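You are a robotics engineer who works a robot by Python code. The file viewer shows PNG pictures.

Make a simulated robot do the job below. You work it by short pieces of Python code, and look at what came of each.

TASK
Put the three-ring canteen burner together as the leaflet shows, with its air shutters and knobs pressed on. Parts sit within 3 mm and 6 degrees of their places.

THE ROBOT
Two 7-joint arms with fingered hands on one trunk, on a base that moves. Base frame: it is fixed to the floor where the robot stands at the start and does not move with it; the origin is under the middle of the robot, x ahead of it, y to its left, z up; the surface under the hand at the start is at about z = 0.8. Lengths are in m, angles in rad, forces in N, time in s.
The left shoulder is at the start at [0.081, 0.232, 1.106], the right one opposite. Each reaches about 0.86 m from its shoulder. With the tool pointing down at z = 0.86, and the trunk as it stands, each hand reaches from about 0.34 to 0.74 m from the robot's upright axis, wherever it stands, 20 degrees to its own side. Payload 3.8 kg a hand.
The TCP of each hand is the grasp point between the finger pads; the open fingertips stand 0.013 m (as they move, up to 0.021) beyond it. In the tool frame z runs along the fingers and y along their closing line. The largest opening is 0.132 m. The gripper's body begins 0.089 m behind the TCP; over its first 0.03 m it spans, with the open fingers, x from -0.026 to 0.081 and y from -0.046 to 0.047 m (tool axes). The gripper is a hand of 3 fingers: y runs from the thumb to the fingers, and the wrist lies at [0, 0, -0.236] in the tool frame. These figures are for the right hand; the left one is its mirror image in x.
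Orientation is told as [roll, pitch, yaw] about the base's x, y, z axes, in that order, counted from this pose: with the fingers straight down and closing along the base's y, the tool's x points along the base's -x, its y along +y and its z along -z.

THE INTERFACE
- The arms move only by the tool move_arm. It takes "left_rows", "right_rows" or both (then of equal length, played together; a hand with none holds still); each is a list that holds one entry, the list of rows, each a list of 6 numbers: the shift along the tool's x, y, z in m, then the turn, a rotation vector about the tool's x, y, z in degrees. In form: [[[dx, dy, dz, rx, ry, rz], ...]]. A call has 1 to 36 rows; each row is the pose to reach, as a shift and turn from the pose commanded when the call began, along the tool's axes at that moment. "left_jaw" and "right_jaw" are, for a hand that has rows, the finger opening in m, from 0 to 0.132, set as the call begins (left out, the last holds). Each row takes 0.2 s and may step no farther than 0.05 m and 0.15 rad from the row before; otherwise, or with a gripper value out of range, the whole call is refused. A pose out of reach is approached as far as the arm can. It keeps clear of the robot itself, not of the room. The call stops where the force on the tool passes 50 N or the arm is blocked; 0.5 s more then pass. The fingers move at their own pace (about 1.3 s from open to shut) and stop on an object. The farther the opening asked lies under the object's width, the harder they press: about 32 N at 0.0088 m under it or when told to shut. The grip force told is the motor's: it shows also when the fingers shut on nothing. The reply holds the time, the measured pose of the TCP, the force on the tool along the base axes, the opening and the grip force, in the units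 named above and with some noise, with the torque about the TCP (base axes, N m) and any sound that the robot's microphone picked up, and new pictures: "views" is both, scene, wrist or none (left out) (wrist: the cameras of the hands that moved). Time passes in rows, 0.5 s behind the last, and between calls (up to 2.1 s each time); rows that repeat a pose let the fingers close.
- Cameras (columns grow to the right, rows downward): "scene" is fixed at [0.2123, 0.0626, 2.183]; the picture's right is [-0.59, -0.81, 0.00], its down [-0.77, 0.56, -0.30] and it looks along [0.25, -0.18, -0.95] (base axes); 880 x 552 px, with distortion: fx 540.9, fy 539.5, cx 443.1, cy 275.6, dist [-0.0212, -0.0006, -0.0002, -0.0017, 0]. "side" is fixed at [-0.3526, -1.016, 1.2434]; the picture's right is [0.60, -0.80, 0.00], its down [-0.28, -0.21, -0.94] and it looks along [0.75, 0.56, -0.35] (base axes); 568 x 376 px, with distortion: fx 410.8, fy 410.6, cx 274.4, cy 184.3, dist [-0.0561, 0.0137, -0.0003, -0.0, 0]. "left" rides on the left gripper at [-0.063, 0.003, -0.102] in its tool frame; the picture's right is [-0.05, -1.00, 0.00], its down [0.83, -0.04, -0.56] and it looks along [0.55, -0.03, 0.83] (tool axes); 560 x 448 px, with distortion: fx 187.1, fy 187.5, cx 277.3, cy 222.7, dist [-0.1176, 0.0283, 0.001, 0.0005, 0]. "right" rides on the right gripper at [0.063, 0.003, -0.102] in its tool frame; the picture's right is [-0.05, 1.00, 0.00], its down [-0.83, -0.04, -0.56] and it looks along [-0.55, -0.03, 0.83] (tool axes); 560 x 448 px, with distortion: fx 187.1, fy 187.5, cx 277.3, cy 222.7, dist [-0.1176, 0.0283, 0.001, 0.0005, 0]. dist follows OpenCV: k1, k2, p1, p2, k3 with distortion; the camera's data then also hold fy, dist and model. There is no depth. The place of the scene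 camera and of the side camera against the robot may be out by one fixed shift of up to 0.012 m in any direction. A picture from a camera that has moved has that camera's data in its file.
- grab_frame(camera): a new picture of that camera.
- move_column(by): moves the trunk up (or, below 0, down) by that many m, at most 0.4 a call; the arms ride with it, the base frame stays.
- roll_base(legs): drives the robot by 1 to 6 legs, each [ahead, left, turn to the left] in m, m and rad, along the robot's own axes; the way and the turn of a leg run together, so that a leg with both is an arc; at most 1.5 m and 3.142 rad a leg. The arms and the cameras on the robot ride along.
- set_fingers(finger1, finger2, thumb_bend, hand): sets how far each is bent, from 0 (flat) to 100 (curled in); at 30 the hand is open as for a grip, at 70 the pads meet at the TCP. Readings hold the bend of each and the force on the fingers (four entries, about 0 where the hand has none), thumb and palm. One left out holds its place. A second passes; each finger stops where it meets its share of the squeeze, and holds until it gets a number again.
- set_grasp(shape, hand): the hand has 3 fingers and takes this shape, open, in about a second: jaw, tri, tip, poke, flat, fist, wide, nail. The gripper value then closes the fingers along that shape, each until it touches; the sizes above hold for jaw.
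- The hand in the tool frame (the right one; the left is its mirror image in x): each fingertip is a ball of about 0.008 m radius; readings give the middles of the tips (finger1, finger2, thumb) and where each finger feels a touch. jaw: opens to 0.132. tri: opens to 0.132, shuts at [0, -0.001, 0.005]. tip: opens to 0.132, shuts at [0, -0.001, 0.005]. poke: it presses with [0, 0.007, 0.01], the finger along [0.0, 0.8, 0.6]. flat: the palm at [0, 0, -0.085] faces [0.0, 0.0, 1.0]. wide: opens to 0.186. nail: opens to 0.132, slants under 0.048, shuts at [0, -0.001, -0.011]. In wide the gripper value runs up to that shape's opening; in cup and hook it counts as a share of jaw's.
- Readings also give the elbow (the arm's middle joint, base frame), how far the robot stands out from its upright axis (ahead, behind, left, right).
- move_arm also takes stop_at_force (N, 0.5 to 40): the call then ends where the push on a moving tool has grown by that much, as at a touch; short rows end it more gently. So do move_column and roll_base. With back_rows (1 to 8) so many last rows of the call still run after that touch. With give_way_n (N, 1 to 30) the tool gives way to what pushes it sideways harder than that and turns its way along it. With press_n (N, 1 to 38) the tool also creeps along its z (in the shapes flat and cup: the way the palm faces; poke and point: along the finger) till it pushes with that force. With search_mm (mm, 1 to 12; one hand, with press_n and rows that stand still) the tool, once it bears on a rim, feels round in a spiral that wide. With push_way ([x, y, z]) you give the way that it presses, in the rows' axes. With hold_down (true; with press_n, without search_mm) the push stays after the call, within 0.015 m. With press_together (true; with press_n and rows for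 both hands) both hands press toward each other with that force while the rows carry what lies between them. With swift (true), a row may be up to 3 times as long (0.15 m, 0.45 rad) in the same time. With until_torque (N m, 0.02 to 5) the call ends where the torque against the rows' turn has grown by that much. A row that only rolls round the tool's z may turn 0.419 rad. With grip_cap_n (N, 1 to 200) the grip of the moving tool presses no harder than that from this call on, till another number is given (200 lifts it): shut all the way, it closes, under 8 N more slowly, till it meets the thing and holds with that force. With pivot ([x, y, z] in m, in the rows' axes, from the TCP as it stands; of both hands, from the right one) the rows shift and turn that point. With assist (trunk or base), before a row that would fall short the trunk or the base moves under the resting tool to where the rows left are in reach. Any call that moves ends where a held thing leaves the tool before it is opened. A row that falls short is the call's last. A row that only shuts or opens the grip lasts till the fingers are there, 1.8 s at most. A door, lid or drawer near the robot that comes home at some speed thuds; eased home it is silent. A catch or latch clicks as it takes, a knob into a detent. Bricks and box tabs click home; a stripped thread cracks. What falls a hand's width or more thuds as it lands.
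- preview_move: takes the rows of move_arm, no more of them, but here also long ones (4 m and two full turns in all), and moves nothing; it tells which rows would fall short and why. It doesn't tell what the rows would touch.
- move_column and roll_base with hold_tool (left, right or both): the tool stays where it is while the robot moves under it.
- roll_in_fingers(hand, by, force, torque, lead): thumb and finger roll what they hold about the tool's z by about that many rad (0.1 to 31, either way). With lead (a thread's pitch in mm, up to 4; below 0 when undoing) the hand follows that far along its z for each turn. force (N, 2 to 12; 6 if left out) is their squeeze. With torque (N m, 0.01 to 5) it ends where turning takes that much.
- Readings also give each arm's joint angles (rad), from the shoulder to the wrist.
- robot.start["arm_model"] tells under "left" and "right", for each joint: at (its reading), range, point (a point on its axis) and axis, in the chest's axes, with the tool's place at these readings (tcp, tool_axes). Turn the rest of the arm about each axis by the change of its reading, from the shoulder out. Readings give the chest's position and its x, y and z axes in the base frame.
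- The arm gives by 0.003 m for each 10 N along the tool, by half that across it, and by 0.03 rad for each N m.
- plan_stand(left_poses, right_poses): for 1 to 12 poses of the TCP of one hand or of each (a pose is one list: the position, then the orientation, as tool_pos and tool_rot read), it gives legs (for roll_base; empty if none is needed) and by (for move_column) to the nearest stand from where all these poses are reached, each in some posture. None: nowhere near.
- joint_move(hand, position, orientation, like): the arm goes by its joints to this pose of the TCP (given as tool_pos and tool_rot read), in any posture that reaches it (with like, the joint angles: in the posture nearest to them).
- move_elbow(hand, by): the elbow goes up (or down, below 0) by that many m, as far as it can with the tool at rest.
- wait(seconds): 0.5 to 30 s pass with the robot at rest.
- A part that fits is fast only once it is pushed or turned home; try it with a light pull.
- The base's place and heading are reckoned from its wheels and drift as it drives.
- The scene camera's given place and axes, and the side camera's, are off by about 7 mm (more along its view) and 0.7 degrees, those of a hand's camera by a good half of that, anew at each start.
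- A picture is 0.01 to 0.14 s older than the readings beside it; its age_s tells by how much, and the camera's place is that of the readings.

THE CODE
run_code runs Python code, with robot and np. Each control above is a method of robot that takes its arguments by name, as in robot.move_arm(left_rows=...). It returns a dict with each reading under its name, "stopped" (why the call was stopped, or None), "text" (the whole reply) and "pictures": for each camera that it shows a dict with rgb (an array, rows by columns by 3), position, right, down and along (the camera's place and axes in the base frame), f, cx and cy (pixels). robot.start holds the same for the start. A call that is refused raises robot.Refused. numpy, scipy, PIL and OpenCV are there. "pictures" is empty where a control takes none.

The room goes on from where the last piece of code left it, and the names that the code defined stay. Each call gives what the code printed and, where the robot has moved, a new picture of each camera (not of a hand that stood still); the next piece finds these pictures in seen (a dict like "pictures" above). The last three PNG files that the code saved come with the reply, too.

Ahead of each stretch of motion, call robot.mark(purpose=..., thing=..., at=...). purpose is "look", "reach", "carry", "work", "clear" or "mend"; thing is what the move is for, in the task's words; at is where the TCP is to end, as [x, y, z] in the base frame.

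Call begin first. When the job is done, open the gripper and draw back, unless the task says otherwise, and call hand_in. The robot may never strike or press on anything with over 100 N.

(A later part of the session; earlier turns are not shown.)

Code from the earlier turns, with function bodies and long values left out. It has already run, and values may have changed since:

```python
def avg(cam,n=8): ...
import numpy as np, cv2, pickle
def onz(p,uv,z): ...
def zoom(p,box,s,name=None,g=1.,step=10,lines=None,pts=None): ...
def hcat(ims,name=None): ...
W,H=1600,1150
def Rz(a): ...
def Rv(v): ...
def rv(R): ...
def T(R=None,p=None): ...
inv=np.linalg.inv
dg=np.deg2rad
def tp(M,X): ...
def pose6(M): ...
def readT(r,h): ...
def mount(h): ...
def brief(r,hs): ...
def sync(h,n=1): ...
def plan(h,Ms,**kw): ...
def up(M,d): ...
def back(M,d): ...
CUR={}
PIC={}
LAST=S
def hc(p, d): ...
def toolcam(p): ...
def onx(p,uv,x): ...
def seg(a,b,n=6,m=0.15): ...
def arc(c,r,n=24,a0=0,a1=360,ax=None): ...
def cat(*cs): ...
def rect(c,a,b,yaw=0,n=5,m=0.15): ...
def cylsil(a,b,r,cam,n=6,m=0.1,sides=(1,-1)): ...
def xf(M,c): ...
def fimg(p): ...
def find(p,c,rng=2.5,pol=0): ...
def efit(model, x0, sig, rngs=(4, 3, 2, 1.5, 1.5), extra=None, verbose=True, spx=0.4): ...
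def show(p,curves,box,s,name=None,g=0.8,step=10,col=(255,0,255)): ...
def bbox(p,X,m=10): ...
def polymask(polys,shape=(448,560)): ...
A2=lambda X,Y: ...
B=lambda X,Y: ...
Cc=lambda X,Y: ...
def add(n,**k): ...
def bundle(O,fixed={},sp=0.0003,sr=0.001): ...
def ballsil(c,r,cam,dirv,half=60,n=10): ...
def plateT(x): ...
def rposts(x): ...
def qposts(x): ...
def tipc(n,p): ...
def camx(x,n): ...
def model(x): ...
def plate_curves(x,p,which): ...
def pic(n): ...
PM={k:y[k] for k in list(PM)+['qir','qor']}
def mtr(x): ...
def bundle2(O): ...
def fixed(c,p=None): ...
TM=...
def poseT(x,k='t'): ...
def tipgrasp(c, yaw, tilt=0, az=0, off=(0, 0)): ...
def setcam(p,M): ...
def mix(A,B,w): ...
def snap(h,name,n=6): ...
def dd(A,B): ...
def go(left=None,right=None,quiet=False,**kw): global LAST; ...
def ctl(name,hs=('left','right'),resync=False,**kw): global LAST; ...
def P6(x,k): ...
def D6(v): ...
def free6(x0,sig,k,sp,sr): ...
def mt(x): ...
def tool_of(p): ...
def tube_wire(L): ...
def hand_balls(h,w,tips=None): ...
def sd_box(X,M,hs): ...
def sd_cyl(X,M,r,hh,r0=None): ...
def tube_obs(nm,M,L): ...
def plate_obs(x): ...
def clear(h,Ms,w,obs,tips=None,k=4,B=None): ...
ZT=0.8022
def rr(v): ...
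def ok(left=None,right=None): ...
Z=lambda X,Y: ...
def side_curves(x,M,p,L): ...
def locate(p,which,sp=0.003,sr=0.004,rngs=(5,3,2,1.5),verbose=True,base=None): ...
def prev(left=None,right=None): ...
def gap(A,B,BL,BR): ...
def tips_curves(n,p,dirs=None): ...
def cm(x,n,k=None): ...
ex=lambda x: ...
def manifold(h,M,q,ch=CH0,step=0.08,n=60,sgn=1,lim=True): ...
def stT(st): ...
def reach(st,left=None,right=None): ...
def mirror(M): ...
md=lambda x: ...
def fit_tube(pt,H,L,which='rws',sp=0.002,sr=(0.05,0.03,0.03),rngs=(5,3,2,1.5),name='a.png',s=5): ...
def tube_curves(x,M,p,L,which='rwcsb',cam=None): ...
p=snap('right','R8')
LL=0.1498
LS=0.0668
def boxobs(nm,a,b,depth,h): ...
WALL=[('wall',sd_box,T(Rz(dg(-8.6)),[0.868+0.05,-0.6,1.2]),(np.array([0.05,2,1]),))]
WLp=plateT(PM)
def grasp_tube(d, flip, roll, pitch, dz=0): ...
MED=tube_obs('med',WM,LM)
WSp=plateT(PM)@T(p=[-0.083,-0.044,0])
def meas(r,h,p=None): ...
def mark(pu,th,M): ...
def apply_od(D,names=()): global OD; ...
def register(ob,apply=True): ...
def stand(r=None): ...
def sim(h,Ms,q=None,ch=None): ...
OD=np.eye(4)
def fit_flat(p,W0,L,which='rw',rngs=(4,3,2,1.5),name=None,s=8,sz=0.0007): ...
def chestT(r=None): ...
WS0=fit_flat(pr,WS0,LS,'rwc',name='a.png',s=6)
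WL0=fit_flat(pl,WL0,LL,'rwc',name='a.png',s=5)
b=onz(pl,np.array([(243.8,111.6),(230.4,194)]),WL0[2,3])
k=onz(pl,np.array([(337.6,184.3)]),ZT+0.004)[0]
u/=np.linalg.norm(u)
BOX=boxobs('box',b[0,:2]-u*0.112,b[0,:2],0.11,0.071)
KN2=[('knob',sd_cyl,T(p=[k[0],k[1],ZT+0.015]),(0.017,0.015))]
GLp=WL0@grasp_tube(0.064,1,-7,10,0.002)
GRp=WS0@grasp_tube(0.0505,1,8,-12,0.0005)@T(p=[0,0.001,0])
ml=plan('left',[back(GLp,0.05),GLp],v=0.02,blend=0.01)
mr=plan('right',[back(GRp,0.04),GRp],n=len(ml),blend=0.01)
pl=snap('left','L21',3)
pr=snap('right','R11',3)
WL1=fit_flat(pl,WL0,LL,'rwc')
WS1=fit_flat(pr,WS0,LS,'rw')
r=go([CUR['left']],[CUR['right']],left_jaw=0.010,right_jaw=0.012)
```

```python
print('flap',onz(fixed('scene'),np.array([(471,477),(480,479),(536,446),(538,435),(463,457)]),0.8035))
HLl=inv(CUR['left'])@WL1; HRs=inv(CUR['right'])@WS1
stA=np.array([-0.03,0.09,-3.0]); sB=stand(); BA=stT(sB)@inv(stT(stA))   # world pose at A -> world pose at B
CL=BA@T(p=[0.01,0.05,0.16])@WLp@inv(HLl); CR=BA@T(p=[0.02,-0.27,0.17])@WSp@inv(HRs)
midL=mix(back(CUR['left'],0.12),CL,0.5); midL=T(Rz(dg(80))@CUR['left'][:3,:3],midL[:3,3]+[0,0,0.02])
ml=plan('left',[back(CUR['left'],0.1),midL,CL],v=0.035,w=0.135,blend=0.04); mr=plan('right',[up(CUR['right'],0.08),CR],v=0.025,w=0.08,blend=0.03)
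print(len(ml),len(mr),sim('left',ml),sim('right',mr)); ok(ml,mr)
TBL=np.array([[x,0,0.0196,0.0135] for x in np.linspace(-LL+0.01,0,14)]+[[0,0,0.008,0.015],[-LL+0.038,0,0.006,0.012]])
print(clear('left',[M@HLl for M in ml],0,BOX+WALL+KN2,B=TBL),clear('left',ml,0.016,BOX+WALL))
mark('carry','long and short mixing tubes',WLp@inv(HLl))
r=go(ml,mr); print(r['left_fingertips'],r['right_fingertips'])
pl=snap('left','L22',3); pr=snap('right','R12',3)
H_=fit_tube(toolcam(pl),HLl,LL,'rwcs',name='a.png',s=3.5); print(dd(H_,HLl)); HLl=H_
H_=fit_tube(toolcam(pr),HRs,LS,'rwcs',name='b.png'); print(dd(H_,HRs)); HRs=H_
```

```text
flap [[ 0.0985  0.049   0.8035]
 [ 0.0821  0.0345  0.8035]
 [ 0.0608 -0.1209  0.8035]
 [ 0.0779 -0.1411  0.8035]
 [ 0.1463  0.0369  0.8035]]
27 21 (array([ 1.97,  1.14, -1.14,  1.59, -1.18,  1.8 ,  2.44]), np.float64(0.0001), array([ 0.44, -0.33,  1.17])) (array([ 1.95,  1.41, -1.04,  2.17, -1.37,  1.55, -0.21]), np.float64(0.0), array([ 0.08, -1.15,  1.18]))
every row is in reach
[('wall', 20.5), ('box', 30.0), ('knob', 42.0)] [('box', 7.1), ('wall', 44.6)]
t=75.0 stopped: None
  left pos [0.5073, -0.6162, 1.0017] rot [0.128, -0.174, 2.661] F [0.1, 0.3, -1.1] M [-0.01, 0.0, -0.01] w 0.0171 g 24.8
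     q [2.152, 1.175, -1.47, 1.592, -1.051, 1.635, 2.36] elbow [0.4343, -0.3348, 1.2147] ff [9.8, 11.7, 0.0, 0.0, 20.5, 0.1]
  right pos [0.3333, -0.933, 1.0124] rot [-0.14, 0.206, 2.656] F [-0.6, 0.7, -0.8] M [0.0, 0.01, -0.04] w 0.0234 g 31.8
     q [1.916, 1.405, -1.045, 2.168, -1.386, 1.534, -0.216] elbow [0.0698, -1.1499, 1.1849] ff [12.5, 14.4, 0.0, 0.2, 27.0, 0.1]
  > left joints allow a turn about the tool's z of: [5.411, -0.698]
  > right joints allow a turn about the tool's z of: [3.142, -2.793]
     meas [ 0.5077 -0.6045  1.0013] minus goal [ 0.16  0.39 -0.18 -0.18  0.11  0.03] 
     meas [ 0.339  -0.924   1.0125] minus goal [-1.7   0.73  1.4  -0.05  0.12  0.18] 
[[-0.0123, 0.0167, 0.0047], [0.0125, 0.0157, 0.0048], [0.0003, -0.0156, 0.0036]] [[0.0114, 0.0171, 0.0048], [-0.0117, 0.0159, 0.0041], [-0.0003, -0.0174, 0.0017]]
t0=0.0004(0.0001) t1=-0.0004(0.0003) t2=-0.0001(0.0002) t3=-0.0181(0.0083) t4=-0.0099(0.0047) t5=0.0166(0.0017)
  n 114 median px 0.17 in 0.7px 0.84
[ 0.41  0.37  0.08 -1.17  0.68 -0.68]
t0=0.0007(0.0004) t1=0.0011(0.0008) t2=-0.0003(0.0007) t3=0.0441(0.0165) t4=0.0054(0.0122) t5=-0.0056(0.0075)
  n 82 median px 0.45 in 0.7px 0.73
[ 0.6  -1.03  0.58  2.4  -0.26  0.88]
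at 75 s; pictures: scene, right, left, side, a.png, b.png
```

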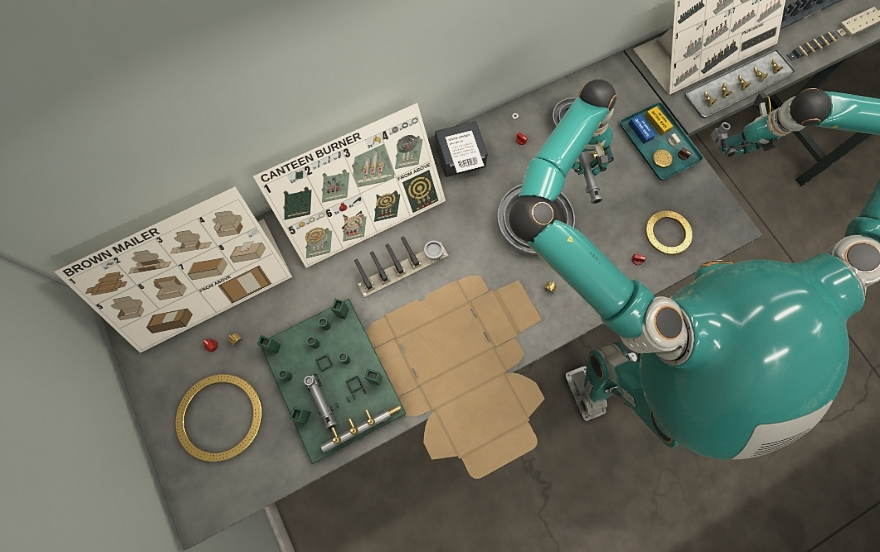

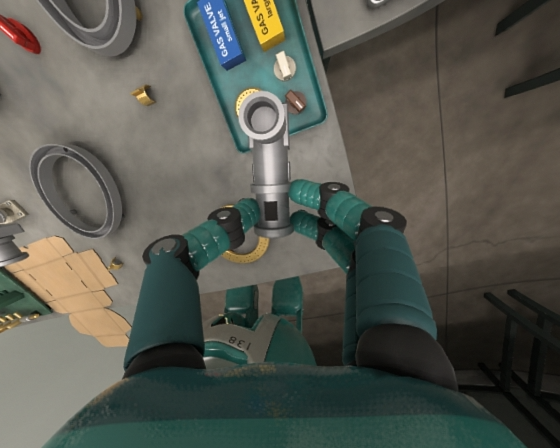

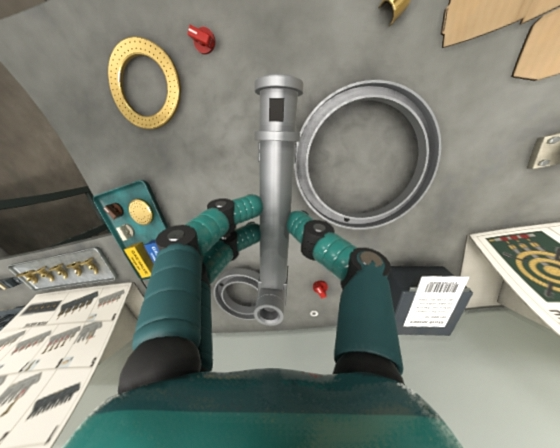

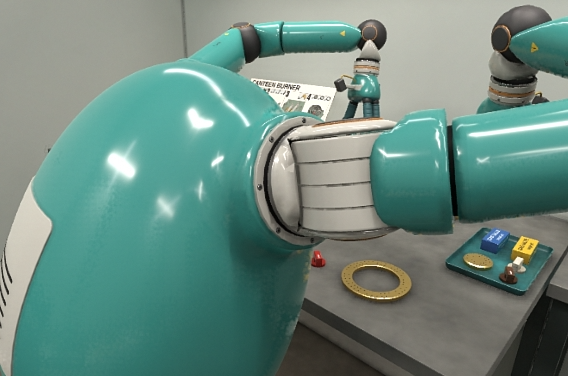

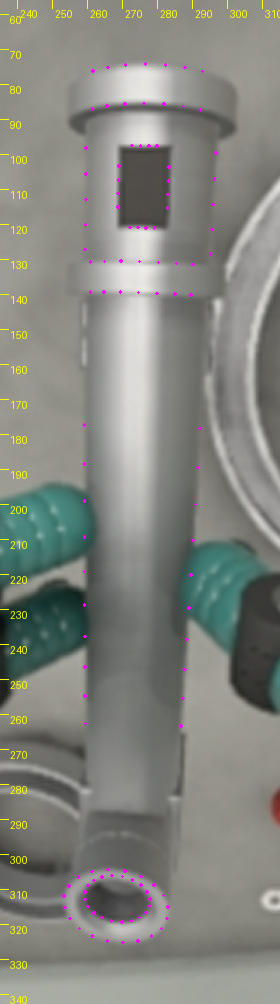

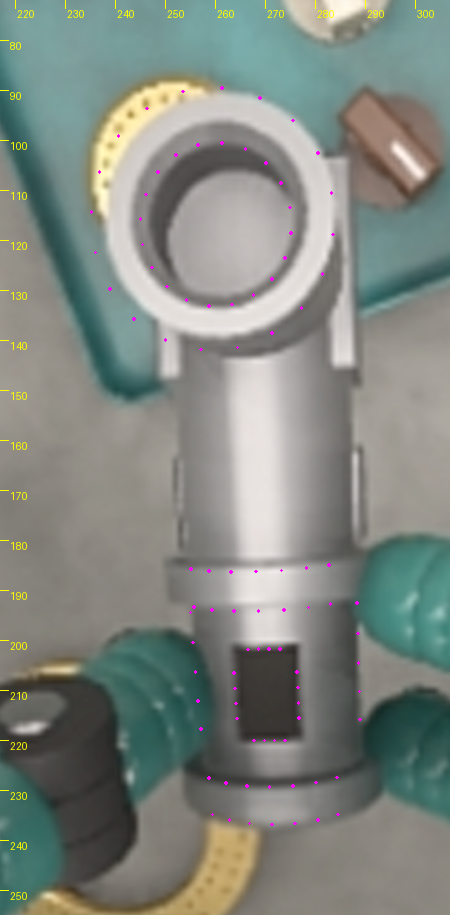

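```python
print(stand(), dd(OD,np.eye(4)))
print({k:(v if k not in('text','pictures') else None) for k,v in LAST.items()})
print(PM); print(TM)
for h in CUR: print(h,pose6(CUR[h]))
print(HLl,HRs)
sc=avg('scene',4); zoom(sc,(0,0,880,552),1.6,'a.png',step=50)
pl=snap('left','L23'); pr=snap('right','R13')
hcat([zoom(pl,(0,0,560,448),1.5,step=50),zoom(pr,(0,0,560,448),1.5,step=50)],'b.png')
sd=avg('side',4); zoom(sd,(0,0,568,376),2,'c.png',step=50)
```

```text
[ -0.0241  -0.6014 -19.7489] [-10.16   3.02   0.     0.     0.     0.99]
{'stopped': None, 'text': None, 'time_s': 75.0, 'left_tool_pos': [0.5073, -0.6162, 1.0017], 'left_tool_rot': [0.128, -0.174, 2.661], 'left_wrist_force': [0.1, 0.3, -1.1], 'left_moment': [-0.01, 0.0, -0.01], 'left_width': 0.0171, 'left_grip_force': 24.8, 'left_shape': 'wide', 'left_bend': [66.0, 65.0, 65.0], 'left_finger forces': [9.8, 11.7, 0.0, 0.0, 20.5, 0.1], 'left_fingertips': [[-0.0123, 0.0167, 0.0047], [0.0125, 0.0157, 0.0048], [0.0003, -0.0156, 0.0036]], 'left_touch': [[-0.0114, 0.0103, 0.0056], [0.0117, 0.0112, 0.0061], [0.0006, -0.0106, 0.0052]], 'left_joint angles': [2.152, 1.175, -1.47, 1.592, -1.051, 1.635, 2.36], 'left_elbow': [0.4343, -0.3348, 1.2147], 'right_tool_pos': [0.3333, -0.933, 1.0124], 'right_tool_rot': [-0.14, 0.206, 2.656], 'right_wrist_force': [-0.6, 0.7, -0.8], 'right_moment': [0.0, 0.01, -0.04], 'right_width': 0.0234, 'right_grip_force': 31.8, 'right_shape': 'jaw', 'right_bend': [65.0, 65.0, 63.0], 'right_finger forces': [12.5, 14.4, 0.0, 0.2, 27.0, 0.1], 'right_fingertips': [[0.0114, 0.0171, 0.0048], [-0.0117, 0.0159, 0.0041], [-0.0003, -0.0174, 0.0017]], 'right_touch': [[0.0105, 0.0119, 0.0056], [-0.0102, 0.0117, 0.0038], [-0.0003, -0.0115, 0.0023]], 'right_joint angles': [1.916, 1.405, -1.045, 2.168, -1.386, 1.534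, -0.216], 'right_elbow': [0.0698, -1.1499, 1.1849], "left joints allow a turn about the tool's z of": [5.411, -0.698], "right joints allow a turn about the tool's z of": [3.142, -2.793], 'trunk travel left (down, up)': [-0.395, 0.087], 'robot x, y, heading': [-0.0244, -0.6041, -0.362], 'stands out': [0.597, 0.28, 0.487, 0.542], 'chest position': [0.0114, -0.6162, 1.1025], 'chest axes': [[0.8565, -0.3269, -0.3994], [0.3566, 0.9343, -0.0001], [0.3732, -0.1423, 0.9168]], 'pictures': None}
{'px': np.float64(0.5324047199935833), 'py': np.float64(0.18002445636841785), 'pz': 0.8164, 'pa': np.float64(-0.15024410578043898), 'hr': np.float64(0.04731819296442887), 'hq': np.float64(0.08099246305493829), 'Rq': np.float64(0.13541595507035548), 'ri': np.float64(0.007922476525430369), 'ro': np.float64(0.010955273220127182), 'chr': np.float64(0.002682041119196771), 'qi': np.float64(0.0064971677789225565), 'qo': np.float64(0.011292306633348962), 'chq': np.float64(0.0015463615413032715), 'bq': np.float64(0.001474490418548277), 'r1u': np.float64(-0.01836365423749972), 'r1v': np.float64(-0.051487976109773854), 'r2u': np.float64(0.08399284628013197), 'r2v': np.float64(-0.043140892101694715), 'r3u': np.float64(0.05440194744054044), 'r3v': np.float64(0.0003138943830792254), 'r4u': np.float64(0.01153091920987386), 'r4v': np.float64(0.09345754469051491), 'qir': np.float64(0.009490208082166756), 'qor': np.float64(0.014166439467764679)}
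{'bw': np.float64(0.012056098916448817), 'bh': np.float64(0.024527648543067923), 'ah': np.float64(0.019601459729846515), 'tr': np.float64(0.010826848265694178), 'rr': np.float64(0.01106098325366591), 'rh': np.float64(0.04673492473142923), 'ri': np.float64(0.0070473560517738286), 'chr': np.float64(0.002172826465499744), 'cr': np.float64(0.013163220307329698), 'w0': np.float64(0.010488517273146009), 'w1': np.float64(0.02228703374683959), 'ww': np.float64(0.003881966959876372), 'c1': np.float64(0.005219918722571805), 'c2': np.float64(0.027490972751748492), 'c3': np.float64(0.03211244320477421), 'f0': 0.0345, 'f1': 0.046, 'fh': 0.019}
left [0.5075420541835163, -0.6048803410798386, 1.0015261138281928, 0.12403863562973094, -0.1732187625058288, 2.679484864994972]
right [0.3407038153100161, -0.9246832049648794, 1.0110473018624921, -0.14270394994826185, 0.20737137748876466, 2.6706328765052922]
[[ 0.9827 -0.0324 -0.1825  0.0669]
 [-0.0134 -0.9945  0.104  -0.0022]
 [-0.1849 -0.0997 -0.9777  0.0137]
 [ 0.      0.      0.      1.    ]] [[ 0.9772 -0.013   0.2121  0.0461]
 [ 0.0074 -0.9954 -0.0953  0.0013]
 [ 0.2124  0.0947 -0.9726  0.0353]
 [ 0.      0.      0.      1.    ]]
at 75 s; pictures: a.png, b.png, c.png
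```

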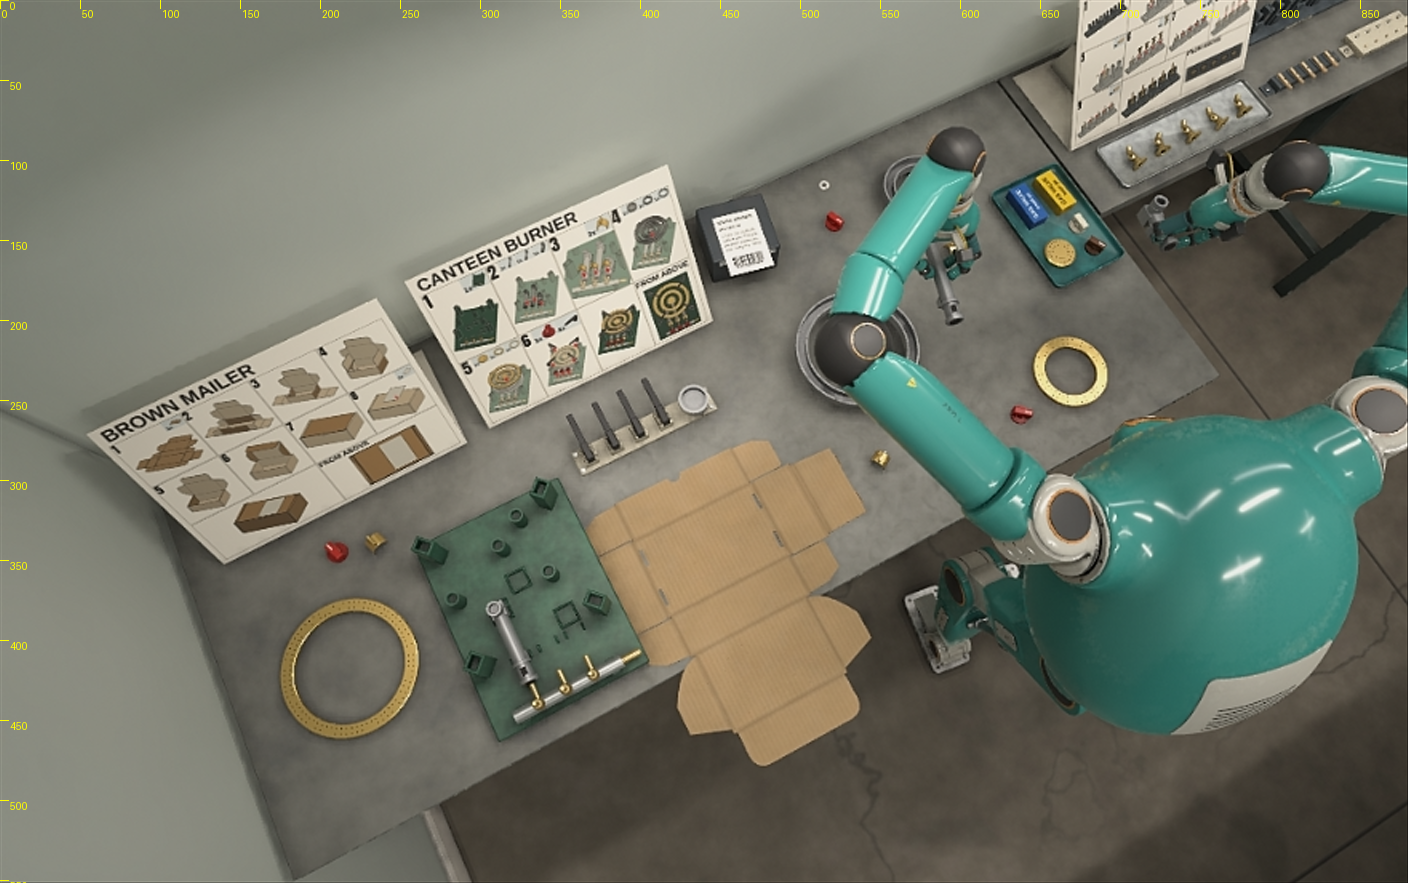

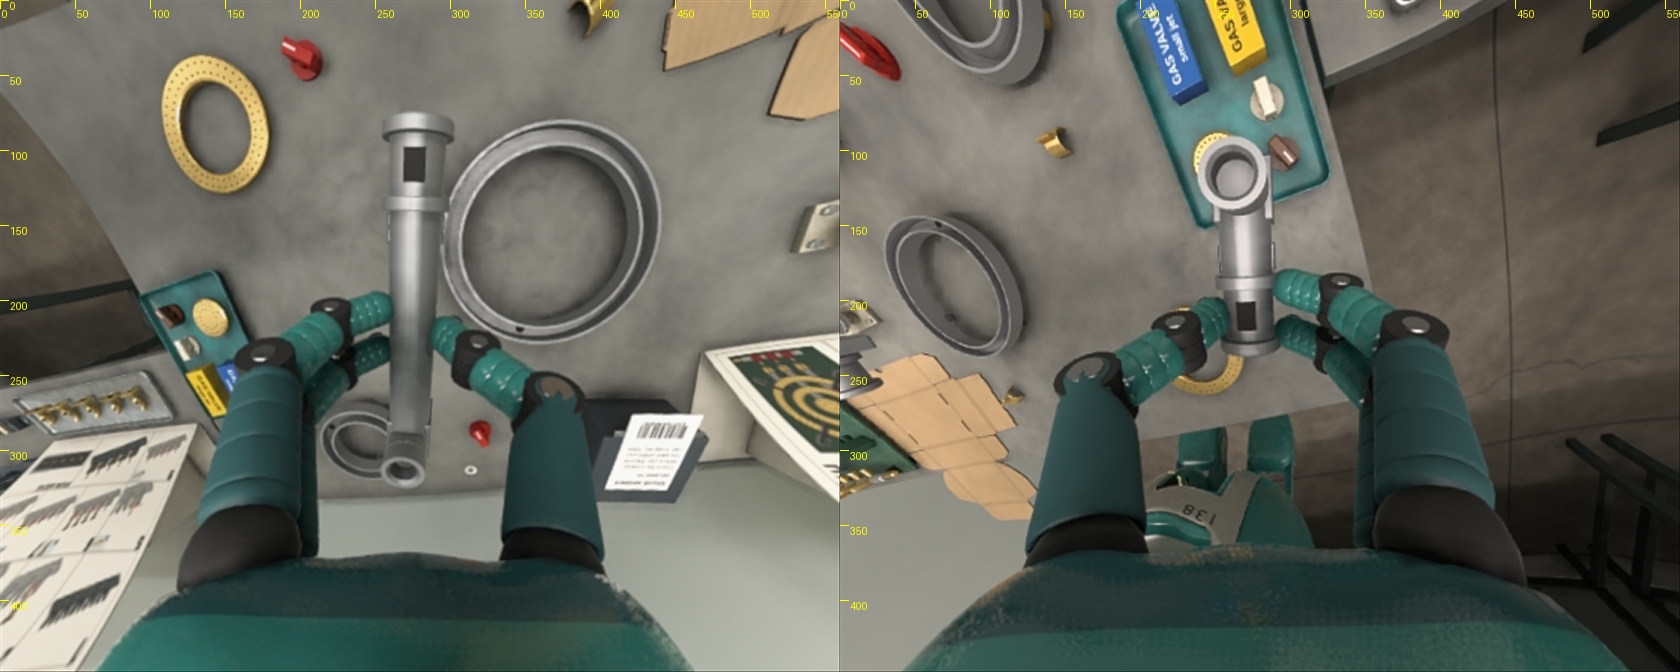

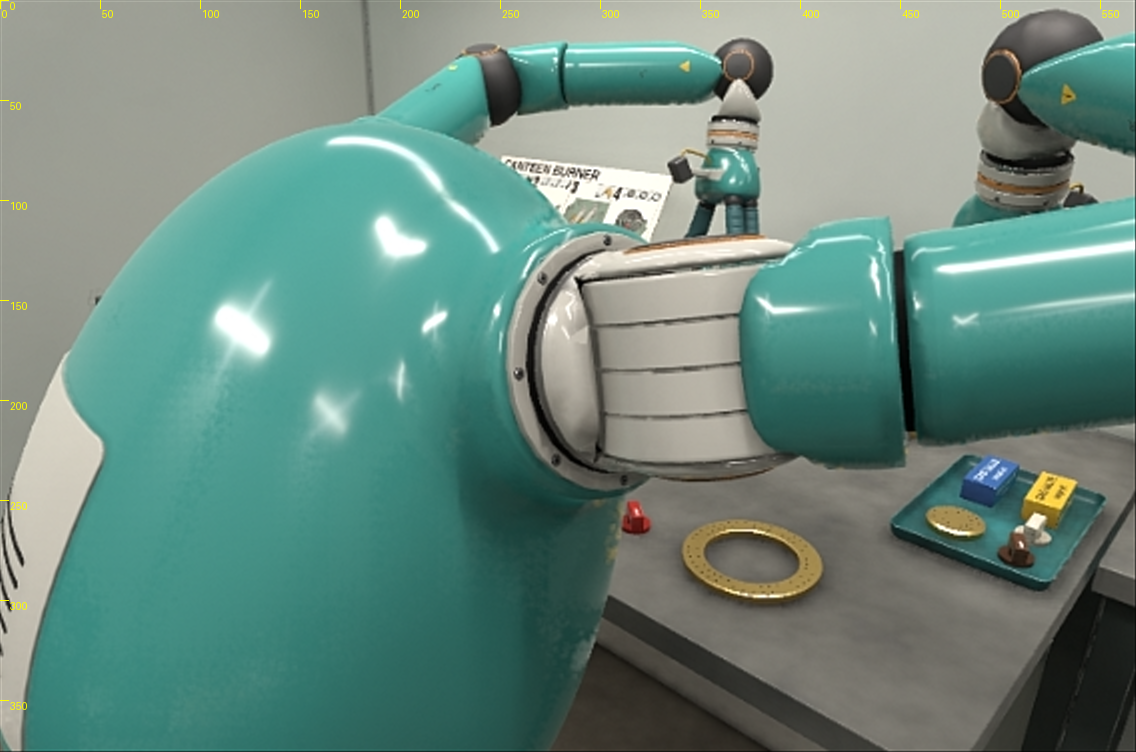

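```python
ptl=toolcam(pl); ptr=toolcam(pr)
H1=fit_tube(ptl,HLl,LL,'rwcs',name='a.png',s=4)
print(dd(H1,HLl))
H2=fit_tube(ptr,HRs,LS,'rwcs',sp=0.004,sr=(0.12,0.1,0.1),rngs=(8,6,4,3,2,1.5),name='b.png',s=6)
print(dd(H2,HRs)); print(H2)
```

```text
t0=0.0000(0.0001) t1=-0.0000(0.0003) t2=0.0000(0.0002) t3=-0.0011(0.0082) t4=-0.0007(0.0046) t5=0.0000(0.0017)
  n 112 median px 0.14 in 0.7px 0.87
[ 0.    0.04 -0.02 -0.06  0.04  0.01]
t0=-0.0030(0.0003) t1=0.0008(0.0007) t2=-0.0048(0.0005) t3=0.0141(0.0167) t4=0.0919(0.0094) t5=0.0084(0.0063)
  n 85 median px 0.12 in 0.7px 0.89
[-3.93 -0.39  4.13  0.83 -5.28  0.2 ]
[[ 0.9534 -0.0176  0.3011  0.0421]
 [ 0.0071 -0.9967 -0.0806  0.001 ]
 [ 0.3016  0.0789 -0.9502  0.0395]
 [ 0.      0.      0.      1.    ]]
at 75 s; pictures: a.png, b.png
```

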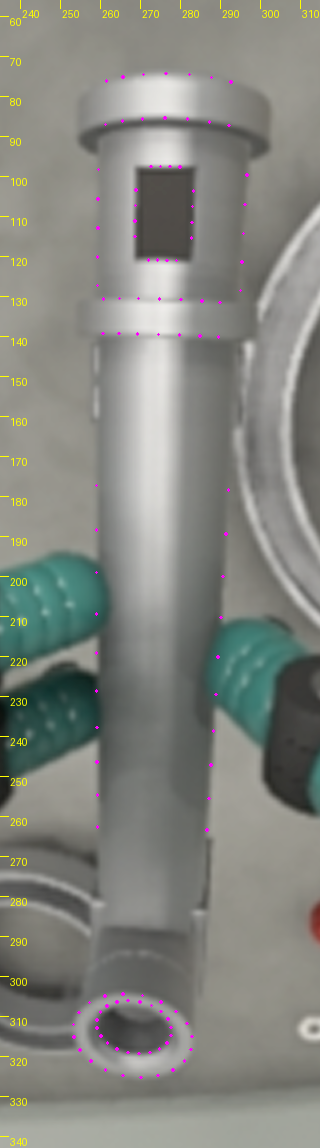

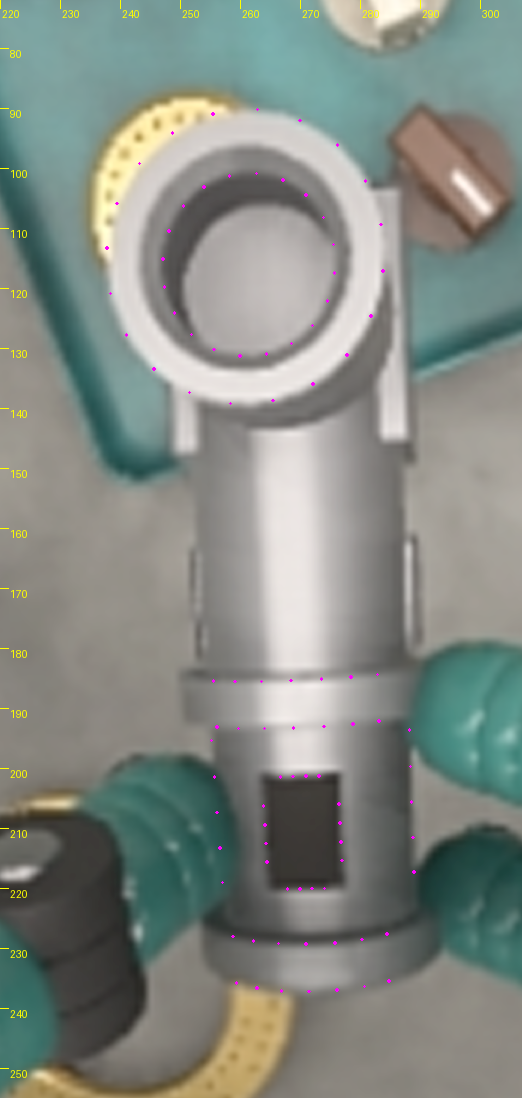

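```python
HRs=H2; HLl=H1
def legs_to(*sts):
    a=stand(); out=[]
    for b in sts:
        D=inv(stT(a))@stT(b); th=np.arctan2(D[1,0],D[0,0]); d=D[:2,3]
        if abs(th)>1e-5:
            V=np.array([[np.sin(th),-(1-np.cos(th))],[1-np.cos(th),np.sin(th)]])/th; d=np.linalg.solve(V,d)
        out.append([round(float(d[0]),4),round(float(d[1]),4),round(float(th),4)]); a=b
    return out
print(stT((0.1,0.2,10)))
L=legs_to((-0.06,-0.28,-3),stA); print(L,stA)
Dst=stT(stA)@inv(stT(stand()))
print(pose6(Dst@CUR['left']),pose6(Dst@CUR['right']), pose6(WLp@inv(HLl)), pose6(WSp@inv(HRs)))
mark('carry','long and short mixing tubes',Dst@CUR['left'])
r=ctl('roll_base',resync=True,legs=L)
print(stand())
pl=snap('left','L24'); pr=snap('right','R14')
hcat([zoom(pl,(0,0,560,448),1.5,step=50),zoom(pr,(0,0,560,448),1.5,step=50)],'b.png')
```

```text
[[ 0.9848 -0.1736  0.      0.1   ]
 [ 0.1736  0.9848  0.      0.2   ]
 [ 0.      0.      1.      0.    ]
 [ 0.      0.      0.      1.    ]]
[[-0.0989, 0.3091, 0.2923], [0.0106, 0.3711, -0.0]] [-0.03  0.09 -3.  ]
[0.4800799264973735, 0.2398818407336059, 1.0015261138281926, 0.12403863562973072, -0.1732187625058288, 2.971808257460033] [0.4124795758338694, -0.11443307892072696, 1.011047301862492, -0.14270394994826185, 0.20737137748876466, 2.9629562689703537] [0.4701187169747355, 0.19087399342679523, 0.8422917244438771, 0.10482754391993843, -0.18428725544073532, 2.9585894922672855] [0.392056334079127, 0.15532906763361295, 0.8412964693350478, -0.08458136503412161, 0.30587731438512344, 2.9729324968108046]
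t=81.5 stopped: None
  left pos [0.4904, 0.228, 1.0008] rot [0.129, -0.173, 2.965] F [0.5, -0.3, -0.8] M [-0.03, 0.04, -0.01] w 0.0164 g 23.3
     q [2.152, 1.175, -1.47, 1.59, -1.051, 1.637, 2.356] elbow [0.3364, 0.4735, 1.2147] ff [9.0, 11.5, 0.0, 0.1, 20.0, 0.0]
  right pos [0.4194, -0.1268, 1.0116] rot [-0.142, 0.207, 2.96] F [-0.6, -1.1, 0.0] M [0.02, 0.0, 0.02] w 0.0231 g 31.9
     q [1.916, 1.405, -1.045, 2.168, -1.386, 1.534, -0.216] elbow [0.2332, -0.416, 1.1907] ff [11.9, 14.8, 0.0, 0.0, 26.7, 0.1]
     meas left [0.4748 0.2373 1.0018] minus cur [-32.75 842.21   0.32  -0.2    0.11  17.37]
     meas right [ 0.4108 -0.1163  1.0113] minus cur [ 70.06 808.36   0.24  -0.06   0.08  17.57]
[-0.0291  0.0839 -2.2737]
at 81 s; pictures: scene, right, left, side, b.png
```

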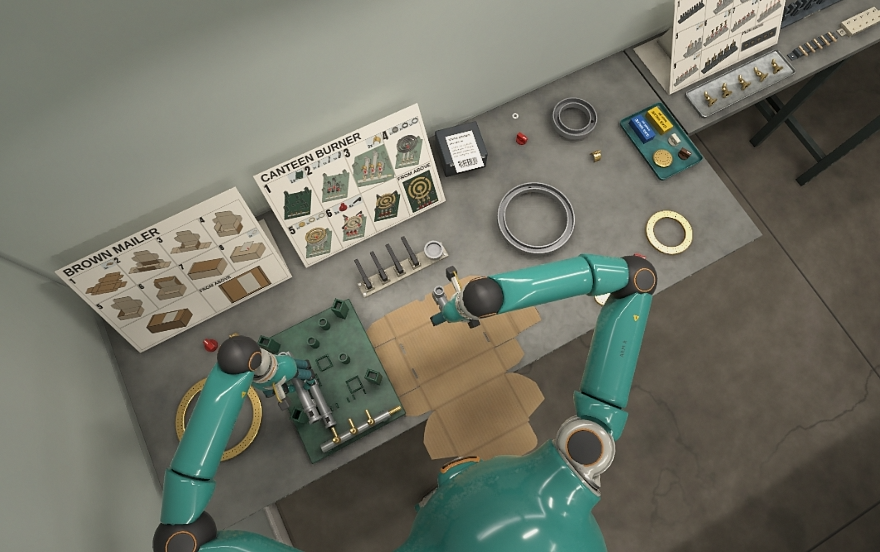

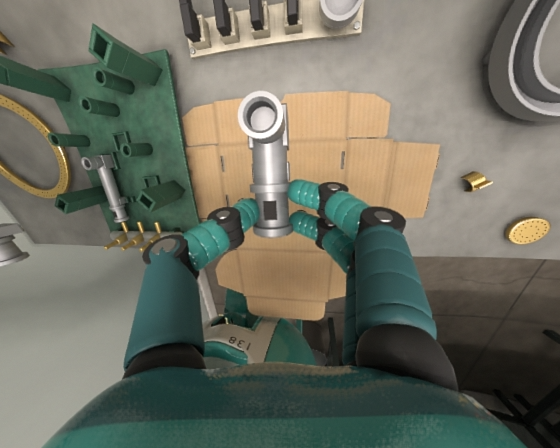

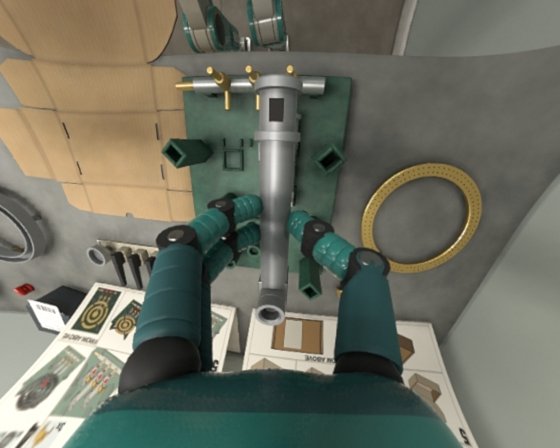

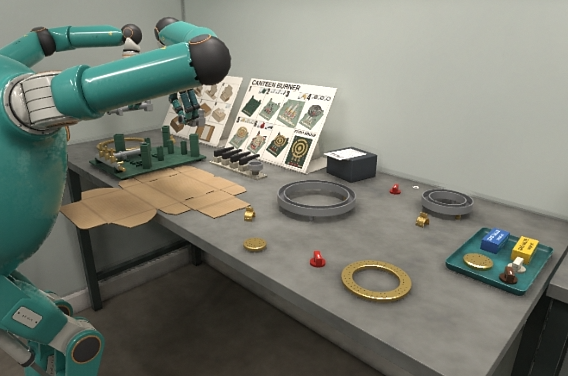

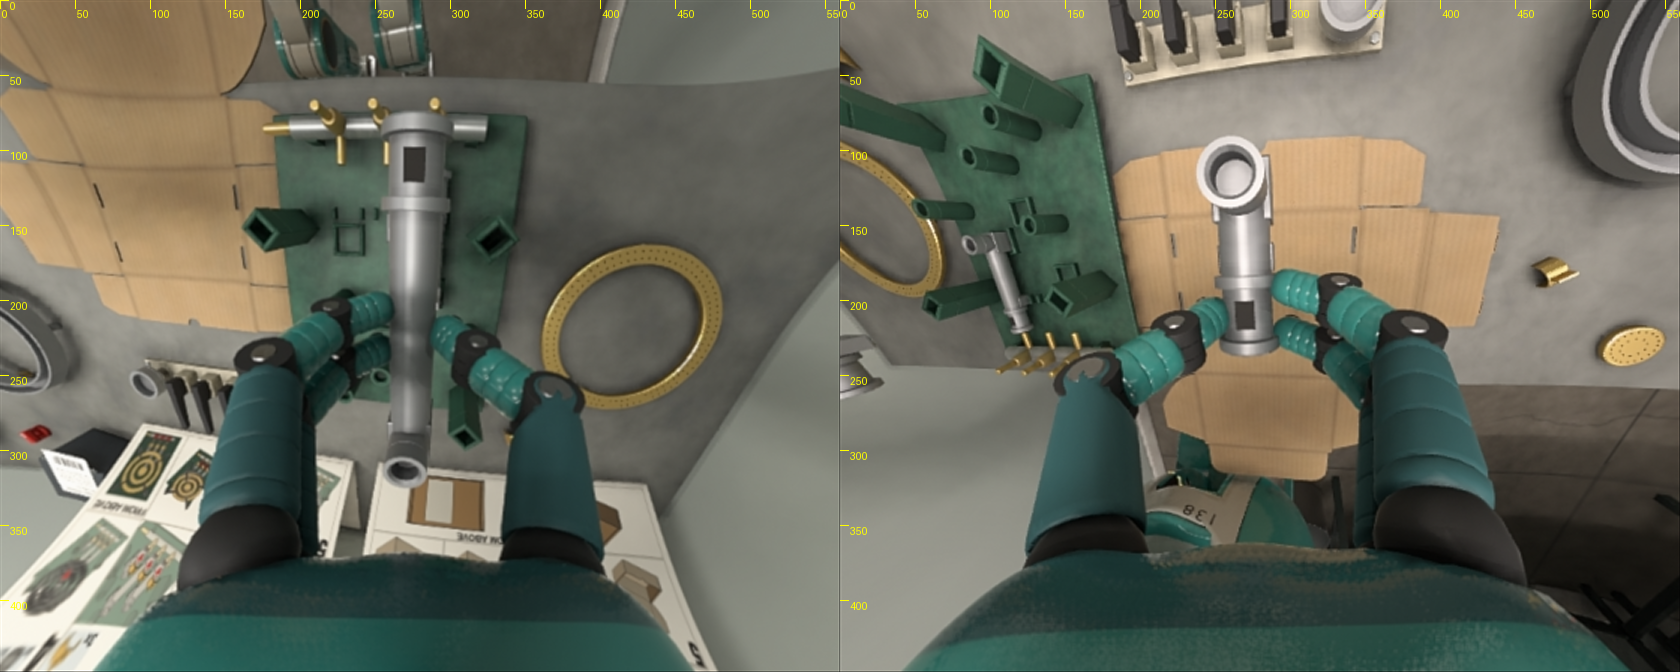

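```python
Mp=plateT(PM); Q=[tp(Mp,c) for c,a in qposts(PM)]
register([('L24',Q[2],(174.5,152)),('L24',Q[3],(329.5,157.5)),('L24',Q[1],(310.5,289))],apply=True)
PIC['R14']=setcam(PIC['R14'],CUR['right']@mount('right')); PIC['R14']['tool']=CUR['right'].copy()
def flatD(x):
    D=plateT(PM)@inv(plateT(x)); c=plateT(x)[:3,3]; a=np.arctan2(D[1,0],D[0,0]); c2=tp(D,c)
    R=Rz(a); t=c2-R@c; t[2]=0; return T(R,t)
x=locate(pic('L24'),['q2','q3','q4','nob']); print(dd(plateT(x),plateT(PM)))
apply_od(flatD(x),['L24','R14'])
x=locate(pic('L24'),['q2','q3','q4','nob']); print(dd(plateT(x),plateT(PM)))
y=locate(pic('R14'),['q1','q3','q4','r1','r2','r3','r4','nob']); print(dd(plateT(y),plateT(PM)))
print(stand())
a=show(pic('L24'),[c for n,p,c,pol in plate_curves(x,pic('L24'),['q2','q3','q4'])],(150,60,370,310),3.5)
b=show(pic('R14'),[c for n,p,c,pol in plate_curves(y,pic('R14'),['q1','q3','q4','r1','r2','r3','r4'])],(20,10,220,260),3.5)
hcat([a,b],'a.png')
```

```text
[ 0.0056  0.0095 -0.0208] [-2.7 -0.2  0.5 -0.1  0.3  1.5]
OD [-4.5  12.72  0.    0.    0.   -0.2 ]
px=0.5349(0.0002) py=0.1795(0.0002) pz=0.8168(0.0004) pa=-0.1561(0.0013) prx=0.0009(0.0027) pry=-0.0013(0.0023)
  n 99 median px 0.25 in 0.7px 0.92
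[ 2.52 -0.47  0.45  0.05 -0.08 -0.33]
OD [-6.03 10.04  0.    0.    0.    0.13]
px=0.5324(0.0002) py=0.1800(0.0002) pz=0.8169(0.0004) pa=-0.1506(0.0013) prx=0.0008(0.0027) pry=-0.0014(0.0023)
  n 98 median px 0.25 in 0.7px 0.92
[ 0.02 -0.03  0.46  0.05 -0.08 -0.02]
px=0.5336(0.0002) py=0.1841(0.0004) pz=0.8148(0.0003) pa=-0.1484(0.0014) prx=-0.0007(0.0013) pry=-0.0012(0.0016)
  n 243 median px 0.22 in 0.7px 0.91
[ 1.17  4.1  -1.57 -0.04 -0.07  0.11]
[-0.0237  0.0912 -3.1315]
at 81 s; pictures: a.png
```

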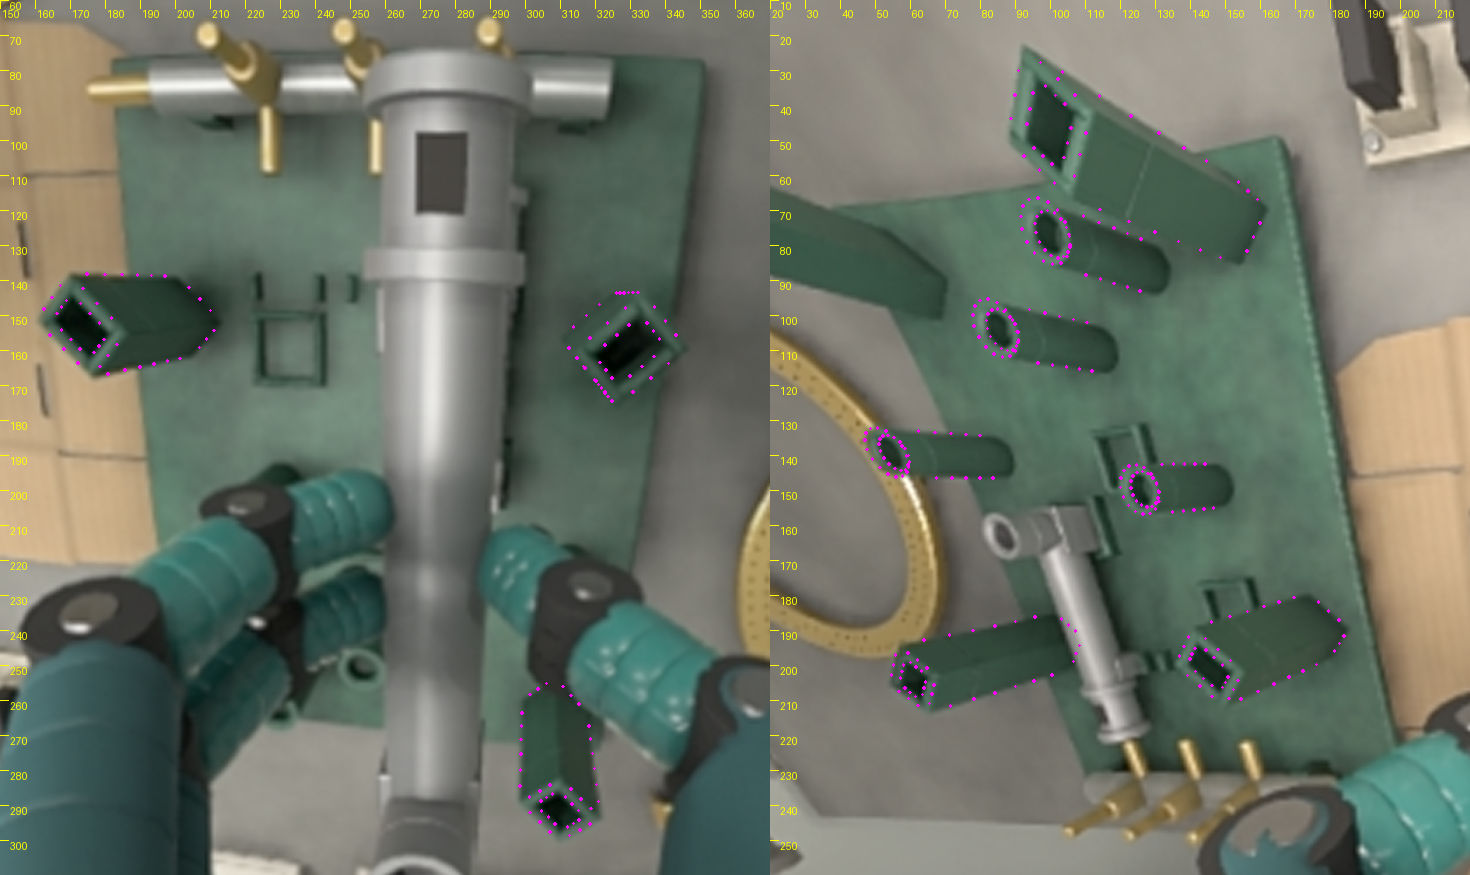

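```python
Mp=plateT(PM); print(dd(WLp,Mp))
OB=plate_obs(PM)+MED
GL=WLp@inv(HLl)
tips=LAST['left_fingertips']
for ro in (-3,-2,0,2,3):
    G=WLp@T(p=[0,0,0.012])@T(Rv([dg(ro),0,0]))@T(p=[0,0,-0.012])@inv(HLl)
    print(ro,clear('left',G,0,OB,tips,5),clear('left',G,0.024,OB,None,3))
GS=WSp@inv(HRs); tr_=LAST['right_fingertips']
OB2=OB+tube_obs('long',WLp,LL)
for pi_ in (0,3,5):
  for ro in (-3,0,3):
    G=WSp@T(p=[0,0,0.012])@T(Rv([dg(ro),dg(pi_),0]))@T(p=[0,0,-0.012])@inv(HRs)
    print(pi_,ro,clear('right',G,0,OB2,tr_,5),clear('right',G,0.030,OB2,None,3))
```

```text
[0. 0. 0. 0. 0. 0.]
-3 [('medtube', -0.3), ('medris', 2.4), ('medblk', 9.2), ('plate', 10.1), ('r1', 14.2)] [('medtube', -3.9), ('medris', 2.6), ('medblk', 8.3)]
-2 [('medtube', 0.3), ('medris', 2.6), ('medblk', 9.5), ('plate', 10.4), ('r1', 13.6)] [('medtube', -3.3), ('medris', 2.8), ('medblk', 8.6)]
0 [('medtube', 1.5), ('medris', 3.1), ('medblk', 10.1), ('plate', 10.9), ('r1', 12.5)] [('medtube', -2.2), ('medris', 3.2), ('medblk', 9.0)]
2 [('medtube', 2.6), ('medris', 3.9), ('medblk', 10.7), ('r1', 11.3), ('plate', 11.5)] [('medtube', -1.1), ('medris', 3.7), ('medblk', 9.4)]
3 [('medtube', 3.2), ('medris', 4.3), ('r1', 10.7), ('medblk', 11.1), ('plate', 11.5)] [('medtube', -0.6), ('medris', 3.9), ('medblk', 9.7)]
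0 -3 [('longcol', 3.3), ('longtube', 4.0), ('noz', 7.3), ('plate', 8.0), ('q3', 11.1)] [('longtube', -0.7), ('longcol', 0.2), ('plate', 7.8)]
0 0 [('longcol', 4.9), ('longtube', 5.6), ('plate', 7.1), ('noz', 7.6), ('q3', 9.9)] [('longtube', 0.8), ('longcol', 1.5), ('plate', 6.6)]
0 3 [('plate', 6.3), ('longcol', 6.4), ('longtube', 7.0), ('noz', 8.0), ('q3', 9.1)] [('longtube', 2.0), ('longcol', 3.0), ('plate', 5.3)]
3 -3 [('longtube', 5.5), ('longcol', 5.5), ('noz', 7.0), ('q3', 8.7), ('plate', 11.2)] [('longtube', 0.6), ('longcol', 2.4), ('q3', 7.5)]
3 0 [('longtube', 6.9), ('longcol', 7.0), ('noz', 7.3), ('q3', 7.7), ('plate', 10.4)] [('longtube', 1.9), ('longcol', 3.7), ('q3', 6.5)]
3 3 [('q3', 7.0), ('noz', 7.5), ('longtube', 8.3), ('longcol', 8.4), ('plate', 9.5)] [('longtube', 3.2), ('longcol', 5.0), ('q3', 5.7)]
5 -3 [('longtube', 6.4), ('q3', 6.8), ('longcol', 7.0), ('noz', 7.1), ('plate', 13.4)] [('longtube', 1.4), ('longcol', 3.9), ('q3', 5.9)]
5 0 [('q3', 6.0), ('noz', 7.3), ('longtube', 7.8), ('longcol', 8.4), ('plate', 12.5)] [('longtube', 2.8), ('q3', 5.0), ('longcol', 5.1)]
5 3 [('q3', 5.3), ('noz', 7.5), ('longtube', 9.1), ('longcol', 9.8), ('plate', 11.6)] [('longtube', 3.9), ('q3', 4.5), ('longcol', 5.8)]
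at 81 s; pictures: none, as the robot has not moved
```

```python
def rollW(W,ro,pi_=0): return W@T(p=[0,0,0.012])@T(Rv([dg(ro),dg(pi_),0]))@T(p=[0,0,-0.012])
GL=rollW(WLp,1)@inv(HLl)
P=plan('left',[up(GL,0.08),up(GL,0.025)],v=0.03,blend=0.04)
print(len(P),clear('left',P,0,OB,tips,5))
assert ok(left=P)
mark('carry','long mixing tube',GL)
r=go(left=P)
p=snap('left','L25')
H=fit_tube(toolcam(p),HLl,LL,'rwcs',name='b.png',s=3); print(dd(H,HLl))
zoom(p,(0,0,560,448),2,'a.png',step=20)
```

```text
7 [('medris', 15.8), ('medtube', 17.9), ('r1', 21.0), ('medblk', 24.1), ('q4', 33.4)]
every row is in reach
Traceback (most recent call last):
  File "code79", line 5, in <module>
    assert ok(left=P)
           ~~^^^^^^^^
AssertionError
at 81 s; pictures: scene, side
```

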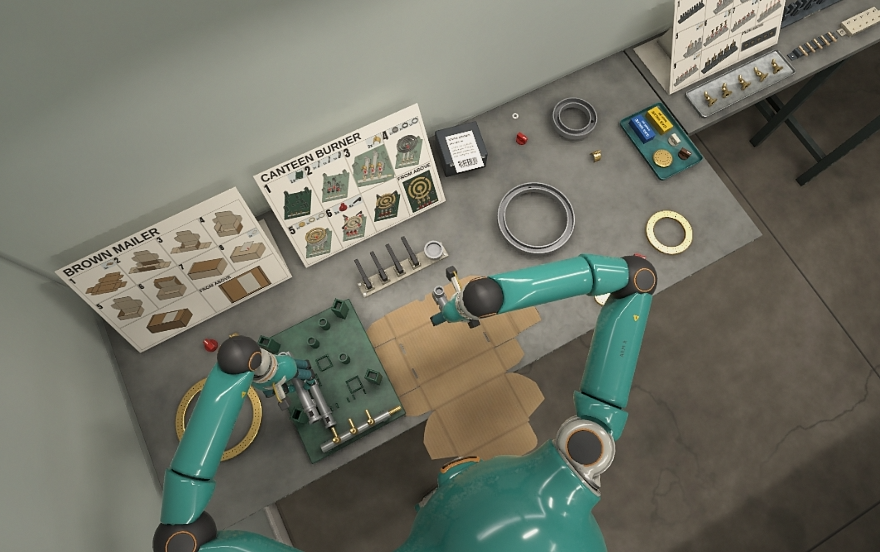

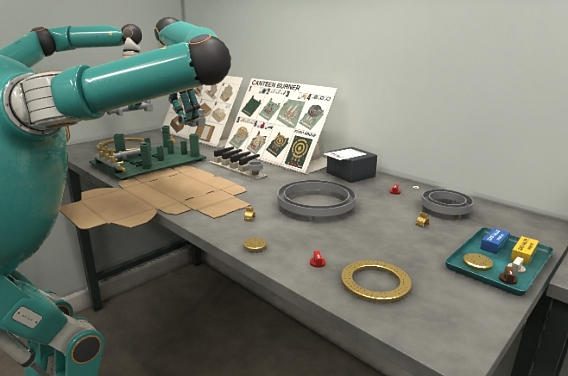

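```python
ok(left=P)
mark('carry','long mixing tube',GL)
r=go(left=P)
p=snap('left','L25')
H=fit_tube(toolcam(p),HLl,LL,'rwcs',name='b.png',s=3); print(dd(H,HLl))
zoom(p,(0,0,560,448),2,'a.png',step=20)
```

```text
every row is in reach
t=83.3 stopped: None
  left pos [0.4757, 0.1807, 0.8659] rot [0.086, -0.182, 2.963] F [0.9, 0.2, -0.9] M [0.01, -0.01, -0.01] w 0.0163 g 22.9
     q [1.972, 1.019, -1.55, 1.67, -1.227, 1.395, 2.478] elbow [0.3671, 0.4411, 1.1581] ff [8.9, 11.4, 0.0, 0.0, 19.8, 0.0]
  > left joints allow a turn about the tool's z of: [5.411, -0.524]
     meas [0.4687 0.1911 0.8664] minus goal [-1.41  0.46 -0.89  0.01 -0.14  0.27] 
t0=-0.0000(0.0001) t1=0.0007(0.0004) t2=0.0000(0.0002) t3=-0.0040(0.0090) t4=0.0045(0.0048) t5=0.0054(0.0017)
  n 112 median px 0.24 in 0.7px 0.91
[-0.06 -0.66 -0.08 -0.29 -0.22 -0.29]
at 83 s; pictures: scene, left, side, b.png, a.png
```

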